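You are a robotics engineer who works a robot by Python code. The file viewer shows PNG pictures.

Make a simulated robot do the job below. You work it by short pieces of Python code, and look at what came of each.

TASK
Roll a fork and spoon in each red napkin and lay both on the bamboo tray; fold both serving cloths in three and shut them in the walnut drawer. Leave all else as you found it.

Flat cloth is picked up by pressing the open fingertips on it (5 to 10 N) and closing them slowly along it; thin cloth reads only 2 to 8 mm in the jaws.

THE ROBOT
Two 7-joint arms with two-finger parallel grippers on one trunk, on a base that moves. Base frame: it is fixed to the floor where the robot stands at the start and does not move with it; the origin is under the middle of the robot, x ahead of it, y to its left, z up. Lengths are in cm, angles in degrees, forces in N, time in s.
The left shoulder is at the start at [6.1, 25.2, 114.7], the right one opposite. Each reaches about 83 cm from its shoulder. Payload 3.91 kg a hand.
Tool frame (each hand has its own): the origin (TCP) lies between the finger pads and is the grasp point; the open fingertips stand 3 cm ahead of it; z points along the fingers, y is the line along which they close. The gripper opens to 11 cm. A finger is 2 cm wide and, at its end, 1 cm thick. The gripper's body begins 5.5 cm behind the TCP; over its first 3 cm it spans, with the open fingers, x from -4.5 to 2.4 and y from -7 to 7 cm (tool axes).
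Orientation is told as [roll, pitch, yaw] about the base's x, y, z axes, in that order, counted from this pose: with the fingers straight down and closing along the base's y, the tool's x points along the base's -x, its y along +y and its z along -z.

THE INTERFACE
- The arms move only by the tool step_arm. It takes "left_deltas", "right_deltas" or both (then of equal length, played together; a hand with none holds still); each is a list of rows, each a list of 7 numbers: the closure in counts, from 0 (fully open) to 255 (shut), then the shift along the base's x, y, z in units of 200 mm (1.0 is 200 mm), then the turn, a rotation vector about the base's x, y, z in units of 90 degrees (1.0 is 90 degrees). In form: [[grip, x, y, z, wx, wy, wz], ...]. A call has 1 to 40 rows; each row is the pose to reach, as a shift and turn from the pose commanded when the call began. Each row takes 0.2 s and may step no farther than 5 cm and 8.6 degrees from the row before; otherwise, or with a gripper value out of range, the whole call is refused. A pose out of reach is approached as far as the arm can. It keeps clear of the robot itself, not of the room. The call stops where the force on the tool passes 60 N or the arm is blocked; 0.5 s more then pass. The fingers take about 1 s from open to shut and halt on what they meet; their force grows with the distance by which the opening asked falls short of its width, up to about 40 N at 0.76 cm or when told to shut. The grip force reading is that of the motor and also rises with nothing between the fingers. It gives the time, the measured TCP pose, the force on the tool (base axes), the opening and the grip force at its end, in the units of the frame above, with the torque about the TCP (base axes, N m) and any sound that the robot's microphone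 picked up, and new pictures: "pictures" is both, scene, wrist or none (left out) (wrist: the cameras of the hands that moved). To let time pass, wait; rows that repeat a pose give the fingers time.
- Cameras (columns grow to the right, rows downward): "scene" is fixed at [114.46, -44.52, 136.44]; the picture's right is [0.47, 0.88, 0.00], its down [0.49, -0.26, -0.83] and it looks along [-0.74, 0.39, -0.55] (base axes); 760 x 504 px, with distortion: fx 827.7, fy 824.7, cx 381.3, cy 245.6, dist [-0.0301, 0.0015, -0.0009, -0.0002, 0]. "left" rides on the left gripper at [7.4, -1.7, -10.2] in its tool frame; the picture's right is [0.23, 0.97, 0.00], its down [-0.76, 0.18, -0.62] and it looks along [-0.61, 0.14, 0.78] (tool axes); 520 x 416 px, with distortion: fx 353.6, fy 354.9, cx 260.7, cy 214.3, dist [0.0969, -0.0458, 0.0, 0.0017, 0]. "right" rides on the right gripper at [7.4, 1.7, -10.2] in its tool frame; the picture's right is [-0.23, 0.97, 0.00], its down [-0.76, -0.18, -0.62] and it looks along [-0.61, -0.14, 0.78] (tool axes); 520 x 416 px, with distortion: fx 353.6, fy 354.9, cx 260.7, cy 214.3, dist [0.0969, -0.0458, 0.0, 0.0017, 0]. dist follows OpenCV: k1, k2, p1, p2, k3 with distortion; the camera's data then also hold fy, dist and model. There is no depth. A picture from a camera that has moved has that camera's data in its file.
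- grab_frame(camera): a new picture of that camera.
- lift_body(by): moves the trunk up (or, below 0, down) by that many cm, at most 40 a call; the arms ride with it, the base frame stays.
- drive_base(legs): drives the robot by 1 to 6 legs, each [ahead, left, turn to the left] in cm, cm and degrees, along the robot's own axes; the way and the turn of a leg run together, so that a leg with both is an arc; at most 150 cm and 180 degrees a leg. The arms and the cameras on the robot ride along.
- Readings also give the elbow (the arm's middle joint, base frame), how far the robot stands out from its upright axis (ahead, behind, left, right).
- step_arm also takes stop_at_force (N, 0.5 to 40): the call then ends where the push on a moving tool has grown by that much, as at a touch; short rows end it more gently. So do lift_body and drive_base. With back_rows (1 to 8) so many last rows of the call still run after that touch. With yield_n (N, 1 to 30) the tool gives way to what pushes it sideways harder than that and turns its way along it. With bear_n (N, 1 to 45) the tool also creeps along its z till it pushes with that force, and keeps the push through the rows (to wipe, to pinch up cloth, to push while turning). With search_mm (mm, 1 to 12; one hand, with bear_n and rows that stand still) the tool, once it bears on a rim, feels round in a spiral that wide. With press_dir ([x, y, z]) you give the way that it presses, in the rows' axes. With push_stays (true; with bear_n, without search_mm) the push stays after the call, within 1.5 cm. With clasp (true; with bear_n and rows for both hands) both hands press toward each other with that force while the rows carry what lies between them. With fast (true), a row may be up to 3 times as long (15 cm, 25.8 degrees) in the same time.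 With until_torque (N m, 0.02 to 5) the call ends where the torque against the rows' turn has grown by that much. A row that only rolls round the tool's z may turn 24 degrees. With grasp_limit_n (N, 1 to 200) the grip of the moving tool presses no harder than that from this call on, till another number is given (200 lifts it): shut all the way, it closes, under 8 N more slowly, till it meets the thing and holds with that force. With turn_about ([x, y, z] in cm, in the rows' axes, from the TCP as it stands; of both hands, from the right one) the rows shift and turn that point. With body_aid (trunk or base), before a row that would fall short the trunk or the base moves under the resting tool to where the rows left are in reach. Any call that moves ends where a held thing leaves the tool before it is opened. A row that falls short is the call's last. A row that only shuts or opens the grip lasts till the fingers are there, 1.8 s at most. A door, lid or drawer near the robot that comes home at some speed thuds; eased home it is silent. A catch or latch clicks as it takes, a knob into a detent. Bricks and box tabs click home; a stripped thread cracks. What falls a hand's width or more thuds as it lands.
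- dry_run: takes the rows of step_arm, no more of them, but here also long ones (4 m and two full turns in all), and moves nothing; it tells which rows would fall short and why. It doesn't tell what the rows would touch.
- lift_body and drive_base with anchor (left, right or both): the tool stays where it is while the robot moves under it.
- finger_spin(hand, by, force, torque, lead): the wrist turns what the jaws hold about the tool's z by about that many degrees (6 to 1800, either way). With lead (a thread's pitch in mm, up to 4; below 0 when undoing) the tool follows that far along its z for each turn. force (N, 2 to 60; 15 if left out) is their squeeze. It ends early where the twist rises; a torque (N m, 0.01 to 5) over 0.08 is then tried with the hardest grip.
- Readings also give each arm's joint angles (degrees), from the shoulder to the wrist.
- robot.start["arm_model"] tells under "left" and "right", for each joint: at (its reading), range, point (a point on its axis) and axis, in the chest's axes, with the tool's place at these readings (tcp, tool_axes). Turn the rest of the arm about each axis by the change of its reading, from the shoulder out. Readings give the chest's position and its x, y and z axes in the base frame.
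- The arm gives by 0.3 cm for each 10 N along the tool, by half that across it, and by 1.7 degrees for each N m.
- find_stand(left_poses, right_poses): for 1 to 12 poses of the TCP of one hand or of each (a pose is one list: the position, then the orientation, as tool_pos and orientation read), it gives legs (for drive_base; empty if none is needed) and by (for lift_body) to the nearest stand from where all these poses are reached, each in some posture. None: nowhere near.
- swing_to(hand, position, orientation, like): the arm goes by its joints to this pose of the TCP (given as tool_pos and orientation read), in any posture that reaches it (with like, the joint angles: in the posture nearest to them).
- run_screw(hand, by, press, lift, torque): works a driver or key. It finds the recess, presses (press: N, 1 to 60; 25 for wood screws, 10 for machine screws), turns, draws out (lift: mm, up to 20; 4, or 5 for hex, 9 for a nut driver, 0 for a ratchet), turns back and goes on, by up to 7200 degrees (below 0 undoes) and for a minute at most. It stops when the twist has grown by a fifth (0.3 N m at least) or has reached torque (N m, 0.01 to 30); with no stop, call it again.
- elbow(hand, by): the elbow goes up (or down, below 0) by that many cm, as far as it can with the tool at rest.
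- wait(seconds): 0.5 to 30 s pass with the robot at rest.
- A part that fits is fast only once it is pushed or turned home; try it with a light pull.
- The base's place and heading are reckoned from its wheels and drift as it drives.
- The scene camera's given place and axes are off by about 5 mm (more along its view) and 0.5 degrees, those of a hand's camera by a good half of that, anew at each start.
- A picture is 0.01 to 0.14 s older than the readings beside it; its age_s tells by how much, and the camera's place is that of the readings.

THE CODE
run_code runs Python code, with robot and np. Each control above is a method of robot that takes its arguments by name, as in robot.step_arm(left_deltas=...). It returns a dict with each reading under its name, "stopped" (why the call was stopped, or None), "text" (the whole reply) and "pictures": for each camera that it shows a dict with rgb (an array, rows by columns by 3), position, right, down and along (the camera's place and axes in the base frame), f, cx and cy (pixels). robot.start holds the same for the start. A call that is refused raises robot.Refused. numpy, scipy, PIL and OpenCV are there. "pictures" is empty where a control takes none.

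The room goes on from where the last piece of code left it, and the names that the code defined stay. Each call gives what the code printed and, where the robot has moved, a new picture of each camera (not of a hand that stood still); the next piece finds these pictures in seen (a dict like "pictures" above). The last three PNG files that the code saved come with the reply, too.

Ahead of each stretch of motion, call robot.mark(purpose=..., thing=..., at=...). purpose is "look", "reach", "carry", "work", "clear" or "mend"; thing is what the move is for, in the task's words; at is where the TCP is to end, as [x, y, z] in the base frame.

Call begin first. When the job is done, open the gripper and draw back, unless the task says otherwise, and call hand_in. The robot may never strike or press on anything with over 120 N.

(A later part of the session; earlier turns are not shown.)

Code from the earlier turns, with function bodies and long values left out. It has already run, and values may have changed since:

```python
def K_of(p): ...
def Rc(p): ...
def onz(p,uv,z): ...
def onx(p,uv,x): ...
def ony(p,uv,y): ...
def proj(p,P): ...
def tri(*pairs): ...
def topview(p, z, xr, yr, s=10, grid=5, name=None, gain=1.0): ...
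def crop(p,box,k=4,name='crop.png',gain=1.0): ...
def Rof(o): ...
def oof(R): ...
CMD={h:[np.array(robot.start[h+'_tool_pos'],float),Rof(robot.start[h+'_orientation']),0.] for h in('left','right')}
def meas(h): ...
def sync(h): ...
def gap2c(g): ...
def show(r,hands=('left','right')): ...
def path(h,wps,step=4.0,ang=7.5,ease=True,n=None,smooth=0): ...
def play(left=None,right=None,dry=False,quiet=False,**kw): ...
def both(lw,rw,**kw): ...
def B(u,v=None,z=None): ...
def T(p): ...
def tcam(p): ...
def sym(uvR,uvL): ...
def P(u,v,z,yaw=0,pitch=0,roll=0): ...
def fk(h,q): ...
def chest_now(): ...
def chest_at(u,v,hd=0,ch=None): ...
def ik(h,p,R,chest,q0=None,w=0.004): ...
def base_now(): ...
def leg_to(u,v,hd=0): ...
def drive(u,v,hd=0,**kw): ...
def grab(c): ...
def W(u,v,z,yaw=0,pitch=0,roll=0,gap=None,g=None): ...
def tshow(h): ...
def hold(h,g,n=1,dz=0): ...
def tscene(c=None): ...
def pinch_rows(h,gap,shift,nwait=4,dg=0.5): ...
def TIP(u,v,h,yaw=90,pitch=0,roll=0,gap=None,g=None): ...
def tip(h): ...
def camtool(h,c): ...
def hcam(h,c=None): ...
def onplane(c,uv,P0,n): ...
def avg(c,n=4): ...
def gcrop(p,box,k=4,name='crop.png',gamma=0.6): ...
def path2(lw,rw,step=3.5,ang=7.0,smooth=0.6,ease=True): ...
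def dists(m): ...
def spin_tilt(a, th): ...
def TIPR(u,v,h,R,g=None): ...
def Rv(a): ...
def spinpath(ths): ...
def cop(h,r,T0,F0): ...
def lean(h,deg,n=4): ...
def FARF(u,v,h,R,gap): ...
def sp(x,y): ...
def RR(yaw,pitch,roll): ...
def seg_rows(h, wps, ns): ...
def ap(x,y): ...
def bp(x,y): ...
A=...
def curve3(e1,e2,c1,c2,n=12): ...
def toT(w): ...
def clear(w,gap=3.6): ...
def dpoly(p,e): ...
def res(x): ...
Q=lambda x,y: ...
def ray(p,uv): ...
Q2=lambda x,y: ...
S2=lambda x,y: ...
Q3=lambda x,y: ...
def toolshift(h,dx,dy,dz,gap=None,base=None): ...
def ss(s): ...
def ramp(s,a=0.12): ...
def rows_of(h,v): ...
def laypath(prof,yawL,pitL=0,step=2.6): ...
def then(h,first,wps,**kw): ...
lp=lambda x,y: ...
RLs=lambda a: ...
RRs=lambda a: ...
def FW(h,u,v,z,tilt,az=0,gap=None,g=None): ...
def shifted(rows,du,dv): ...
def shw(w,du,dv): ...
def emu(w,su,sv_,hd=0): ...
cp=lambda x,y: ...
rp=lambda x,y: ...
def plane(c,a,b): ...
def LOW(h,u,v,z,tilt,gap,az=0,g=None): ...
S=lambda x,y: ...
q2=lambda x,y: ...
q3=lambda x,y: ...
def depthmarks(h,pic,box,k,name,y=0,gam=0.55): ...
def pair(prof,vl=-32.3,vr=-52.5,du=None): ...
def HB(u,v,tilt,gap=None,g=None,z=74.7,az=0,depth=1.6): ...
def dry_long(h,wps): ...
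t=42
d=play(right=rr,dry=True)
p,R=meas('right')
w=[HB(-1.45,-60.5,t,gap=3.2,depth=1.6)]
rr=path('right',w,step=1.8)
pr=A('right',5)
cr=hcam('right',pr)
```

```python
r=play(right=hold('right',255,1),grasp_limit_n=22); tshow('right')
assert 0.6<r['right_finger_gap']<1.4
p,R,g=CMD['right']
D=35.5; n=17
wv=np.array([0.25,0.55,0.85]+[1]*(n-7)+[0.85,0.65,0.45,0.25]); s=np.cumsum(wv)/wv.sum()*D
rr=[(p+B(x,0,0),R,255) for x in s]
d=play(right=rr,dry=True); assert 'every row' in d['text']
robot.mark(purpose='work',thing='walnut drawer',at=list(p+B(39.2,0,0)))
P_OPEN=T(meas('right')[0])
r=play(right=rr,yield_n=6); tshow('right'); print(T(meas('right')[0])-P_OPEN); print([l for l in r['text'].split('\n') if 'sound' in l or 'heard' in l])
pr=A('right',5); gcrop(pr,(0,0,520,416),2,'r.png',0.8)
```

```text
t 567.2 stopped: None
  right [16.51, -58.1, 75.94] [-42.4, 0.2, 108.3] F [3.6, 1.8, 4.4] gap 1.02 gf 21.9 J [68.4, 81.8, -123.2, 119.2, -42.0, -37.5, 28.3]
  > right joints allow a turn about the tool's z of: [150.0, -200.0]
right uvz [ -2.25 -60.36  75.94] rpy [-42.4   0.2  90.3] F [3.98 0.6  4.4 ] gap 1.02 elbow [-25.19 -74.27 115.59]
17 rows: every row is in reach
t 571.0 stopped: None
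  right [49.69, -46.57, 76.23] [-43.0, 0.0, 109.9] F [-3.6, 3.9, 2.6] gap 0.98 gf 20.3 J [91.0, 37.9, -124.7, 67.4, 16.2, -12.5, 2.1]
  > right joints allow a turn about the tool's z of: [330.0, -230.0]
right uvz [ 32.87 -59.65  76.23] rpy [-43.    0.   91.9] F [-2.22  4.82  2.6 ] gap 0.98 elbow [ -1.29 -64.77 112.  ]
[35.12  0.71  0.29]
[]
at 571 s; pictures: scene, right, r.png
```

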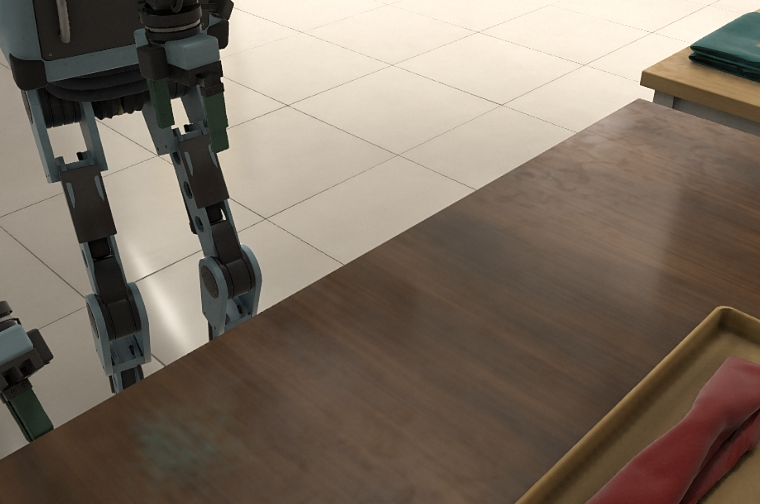

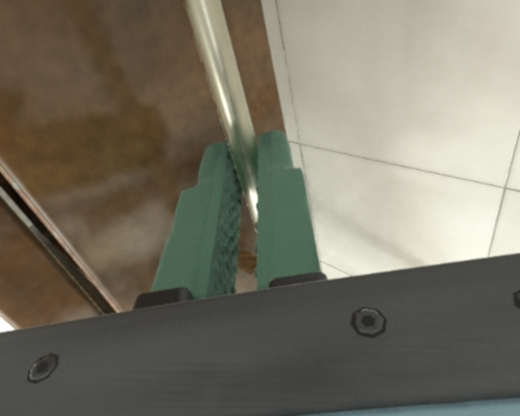

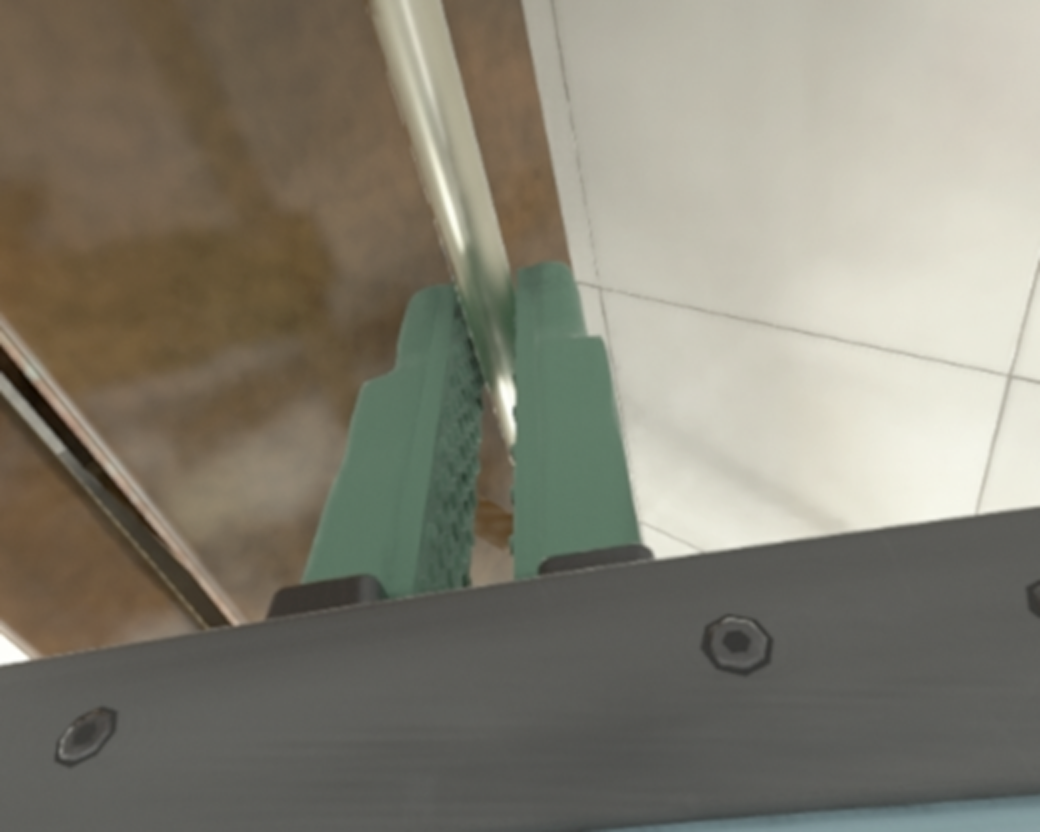

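```python
sync('right'); p,R,g=CMD['right']
rr=[(p+B(x,0.03*x,0.008*x),R,255) for x in np.linspace(0.4,5.2,13)]
r=play(right=rr,stop_at_force=9); tshow('right'); print(T(meas('right')[0])-P_OPEN); print(r['text'][:300]); print([l for l in r['text'].split('\n') if 'sound' in l or 'heard' in l or 'micro' in l])
pr=A('right',5); gcrop(pr,(0,0,520,416),2,'r.png',0.8)
```

```text
t 574.0 stopped: stopped in row 12 (right hand): the force on the tool changed by as much as was asked; the commanded pose now lies on the row's line, as far along as the tool got
  right [53.46, -45.23, 76.27] [-42.4, -0.4, 110.4] F [-2.7, 0.2, 1.8] gap 0.98 gf 20.4 J [93.5, 28.3, -134.5, 54.0, 25.9, -3.8, 3.3]
  > right joints allow a turn about the tool's z of: [360.0, -260.0]
  > heard: thud
  > stopped in row 12 (right hand): the force on the tool changed by as much as was asked; the commanded pose now lies on the row's line, as far along as the tool got
right uvz [ 36.87 -59.54  76.27] rpy [-42.4  -0.4  92.4] F [-2.51  1.02  1.8 ] gap 0.98 elbow [  2.36 -60.71 112.19]
[39.12  0.82  0.33]
clock: 574.0
left_tool_pos: [21.4, -21.39, 93.8]
left_orientation: [4.5, 0.0, -71.9]
left_force: [-0.5, 0.4, 0.0]
left_ft_torque: [-0.06, -0.04, -0.03]
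left_finger_gap: 11.01
left_gripper_force: 0.2
left_joint angles: [102.0, 7.1, -99.8, 103.7, 78.1, -82.6, 19.7]
left_elbow: [17.61, 8.52, 117.81]
ri
['heard: thud']
at 574 s; pictures: scene, right, r.png
```

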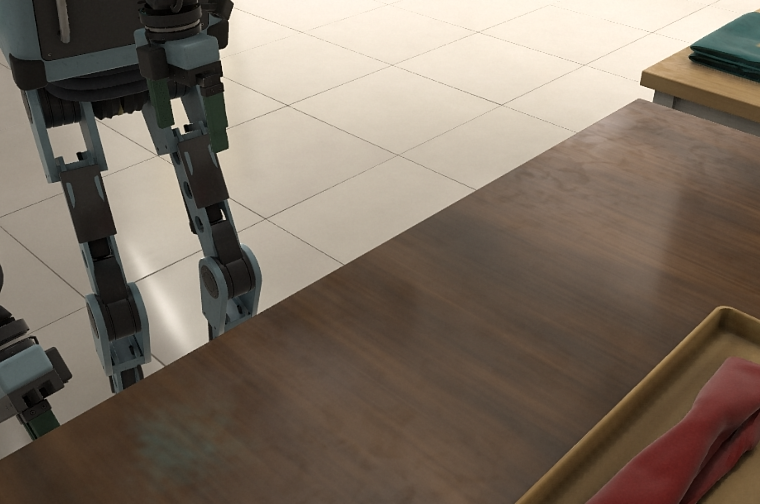

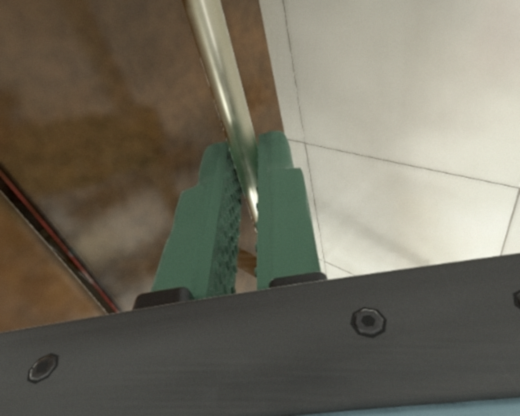

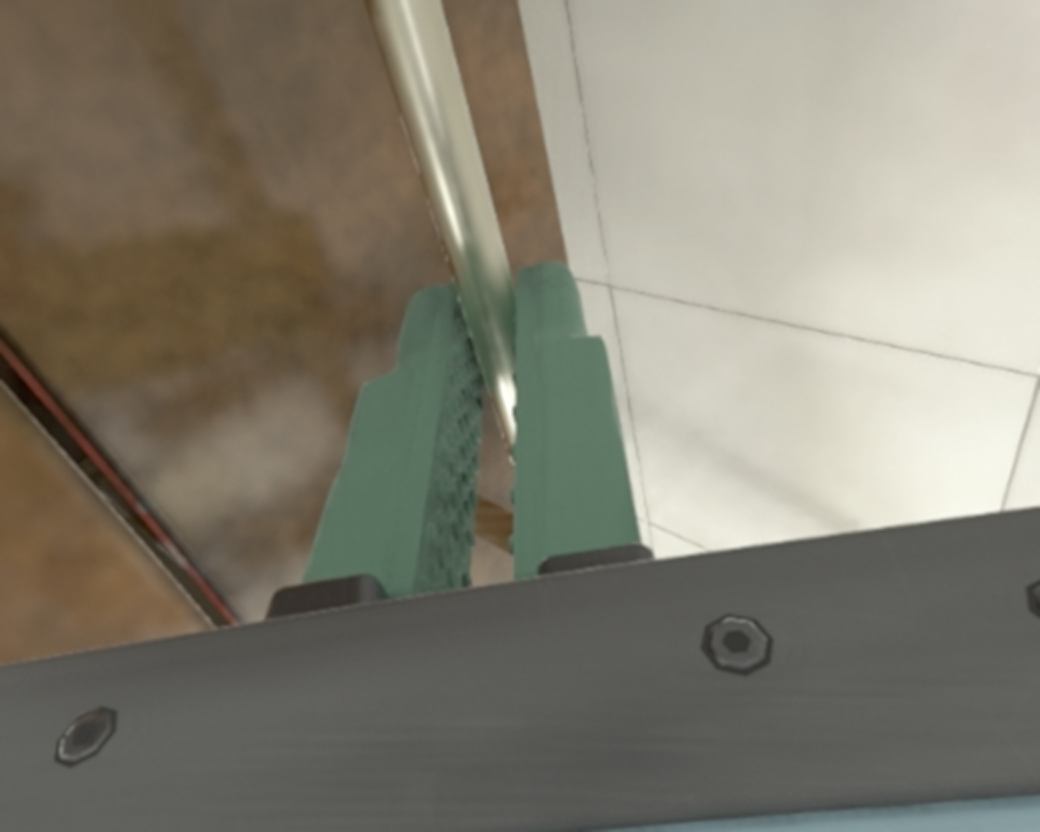

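```python
sync('right'); p,R,g=CMD['right']
first=[(p,R,gap2c(3.0))]*2
w=[(p-R[:,2]*5,R,gap2c(3.4)),FW('right',24,-56,86,42,gap=9),FW('right',17,-52,91,42,gap=11)]
rr=then('right',first,w,step=3.2,smooth=0.7)
d=play(right=rr,dry=True); assert 'every row' in d['text']
robot.mark(purpose='clear',thing='walnut drawer',at=list(w[-1][0]))
r=play(right=rr,grasp_limit_n=200); tshow('right'); tshow('left')
pr=A('right',5); pl=A('left',5); ps=A('scene',6)
gcrop(pr,(0,0,520,416),2,'r.png',0.8); gcrop(pl,(0,0,520,416),2,'l.png',0.8); gcrop(ps,(480,280,760,504),4,'s.png',0.8)
```

```text
14 rows: every row is in reach
t 578.2 stopped: None
  right [30.42, -44.84, 93.13] [-42.0, -0.1, 107.9] F [0.8, 0.1, -0.6] gap 10.8 gf 0.2 J [109.8, 68.9, -124.0, 132.8, 21.9, -51.1, -7.9]
  > right joints allow a turn about the tool's z of: [200.0, -180.0]
right uvz [ 15.07 -52.05  93.13] rpy [-42.   -0.1  89.9] F [ 0.79 -0.15 -0.6 ] gap 10.8 elbow [-15.15 -73.84 120.39]
left uvz [ 13.77 -26.99  93.77] rpy [  4.5   0.  -89.9] F [-0.    0.32  0.1 ] gap 11.01 elbow [ 19.38   2.66 117.81]
at 578 s; pictures: scene, right, r.png, l.png, s.png
```

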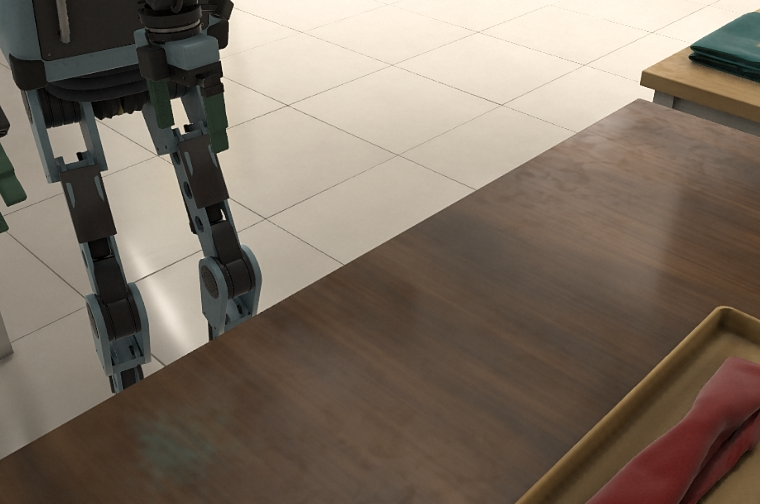

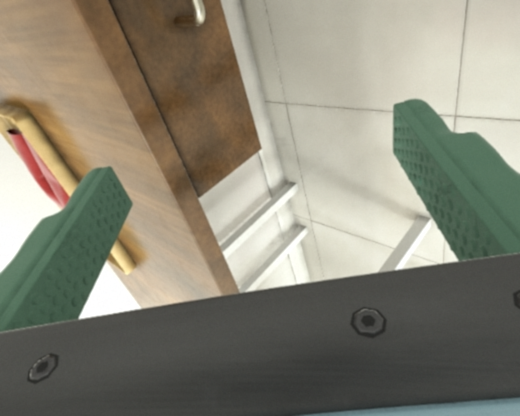

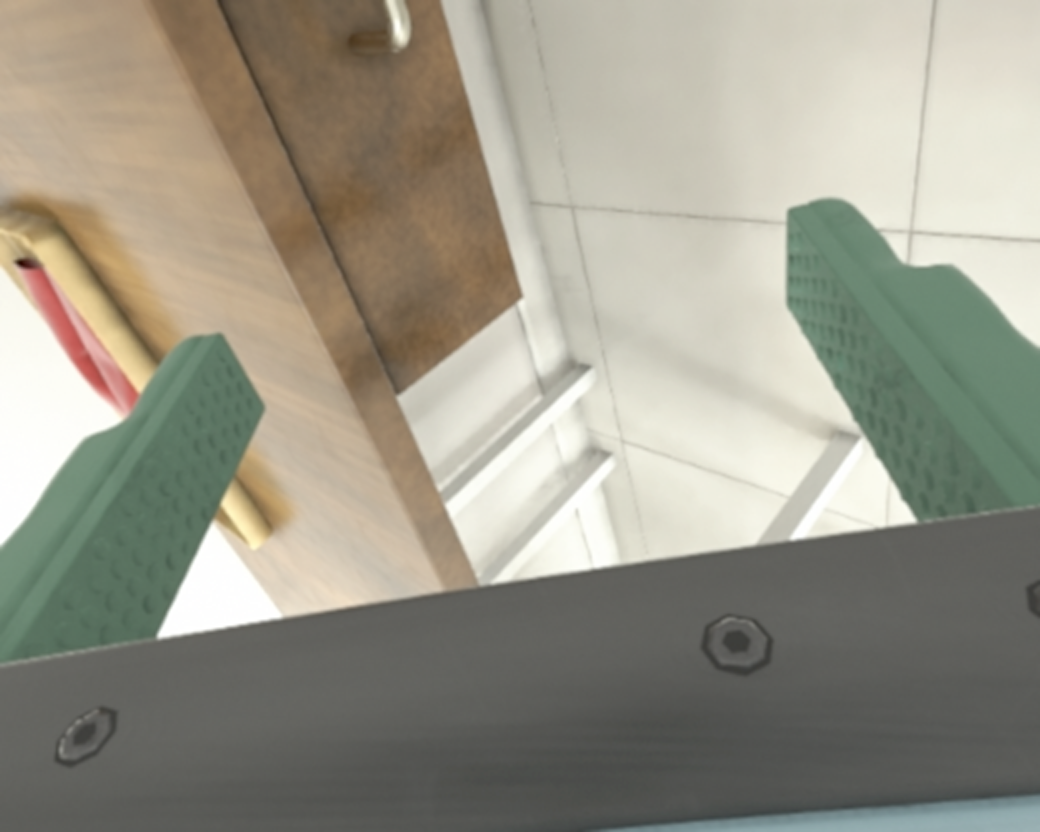

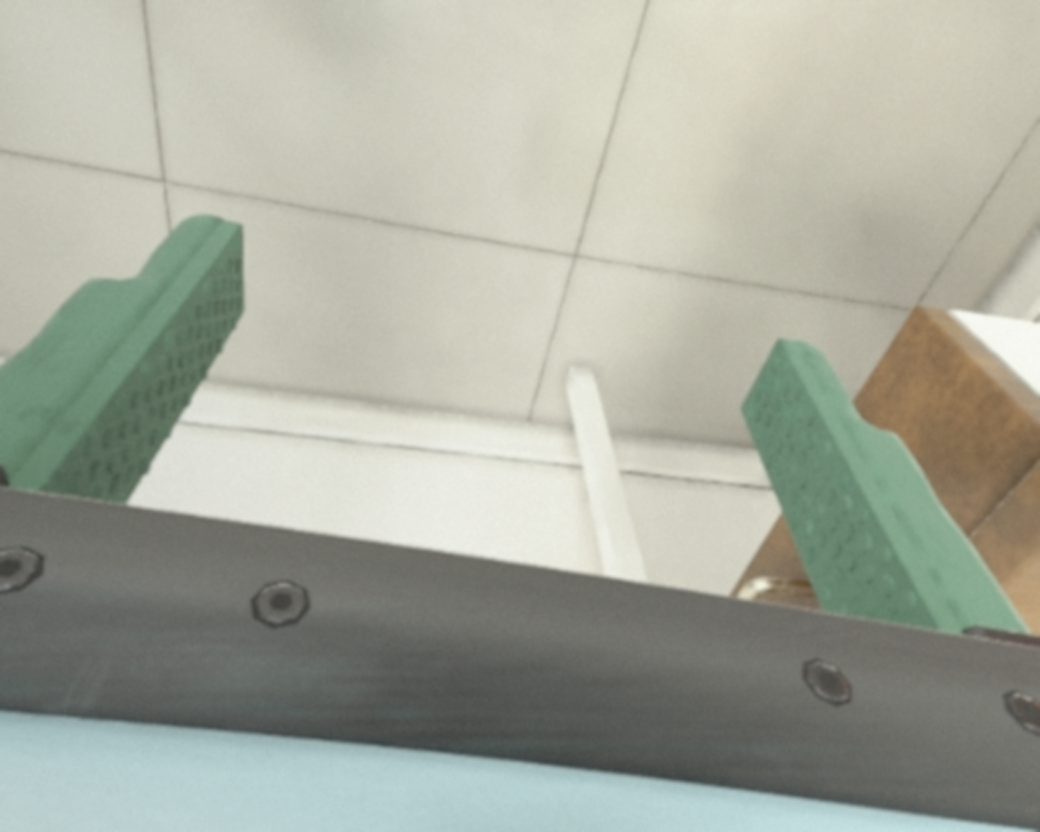

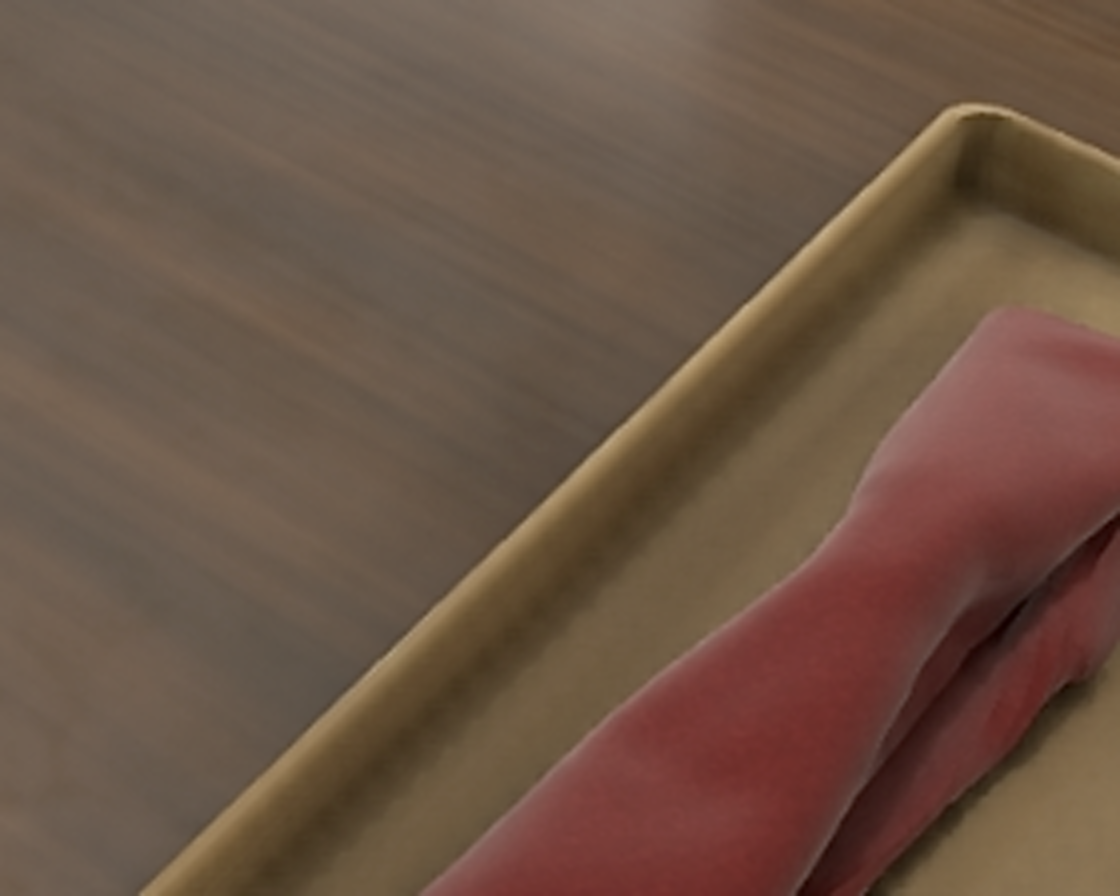

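```python
cr=hcam('right',pr); cl=hcam('left',pl)
print(onz(cr,(198.5,5),74.7).round(2))
gcrop(pl,(410,130,520,280),6,'l.png',0.9)
topview(cr,74.7,(30,48),(-64,-46),s=30,name='t.png',grid=2)
gcrop(pr,(0,80,160,290),4,'r.png',0.9)
```

```text
[ 38.24 -55.11  74.7 ]
at 578 s; pictures: l.png, t.png, r.png
```

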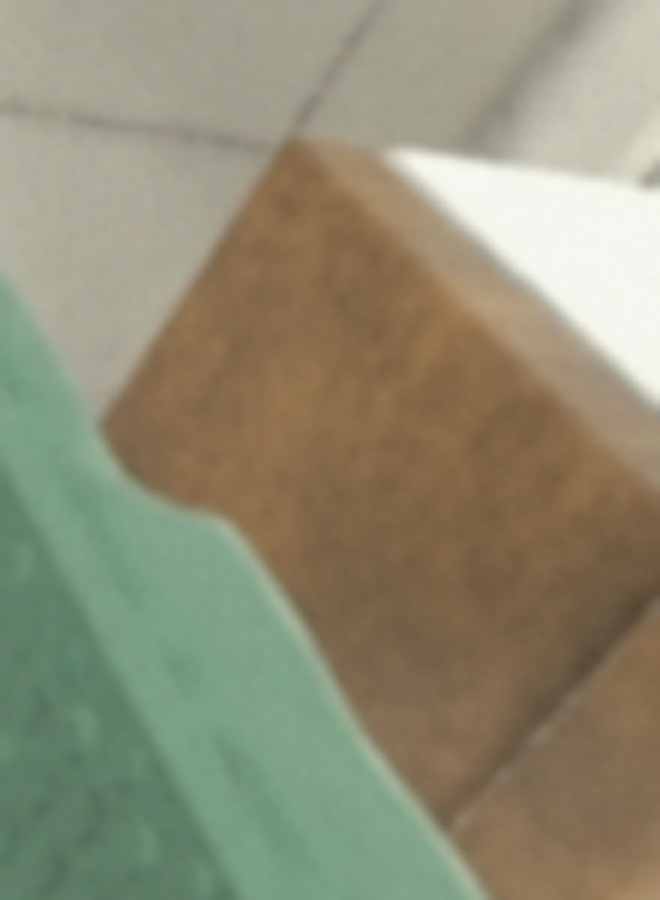

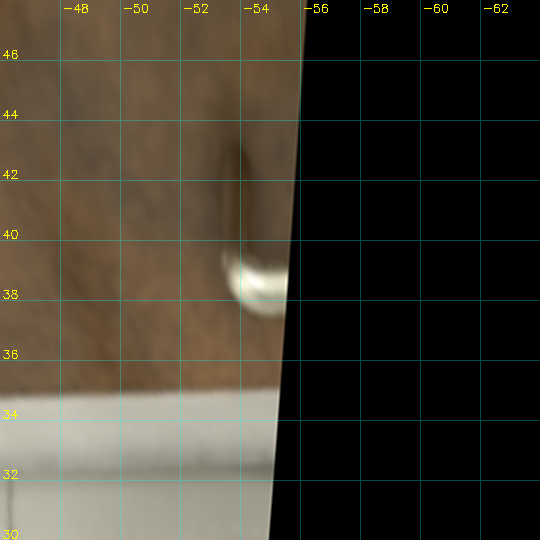

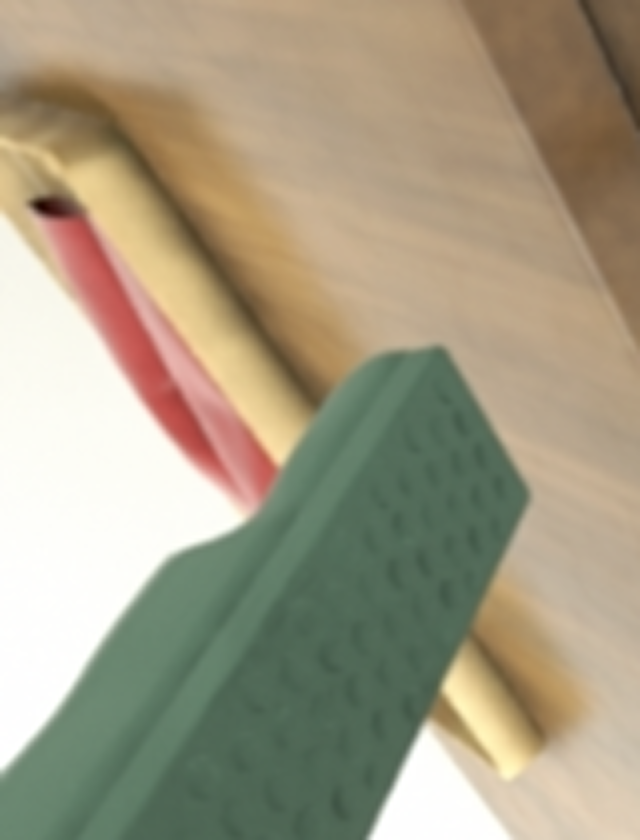

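Request:
hand_in()

```text
Handed in.
```

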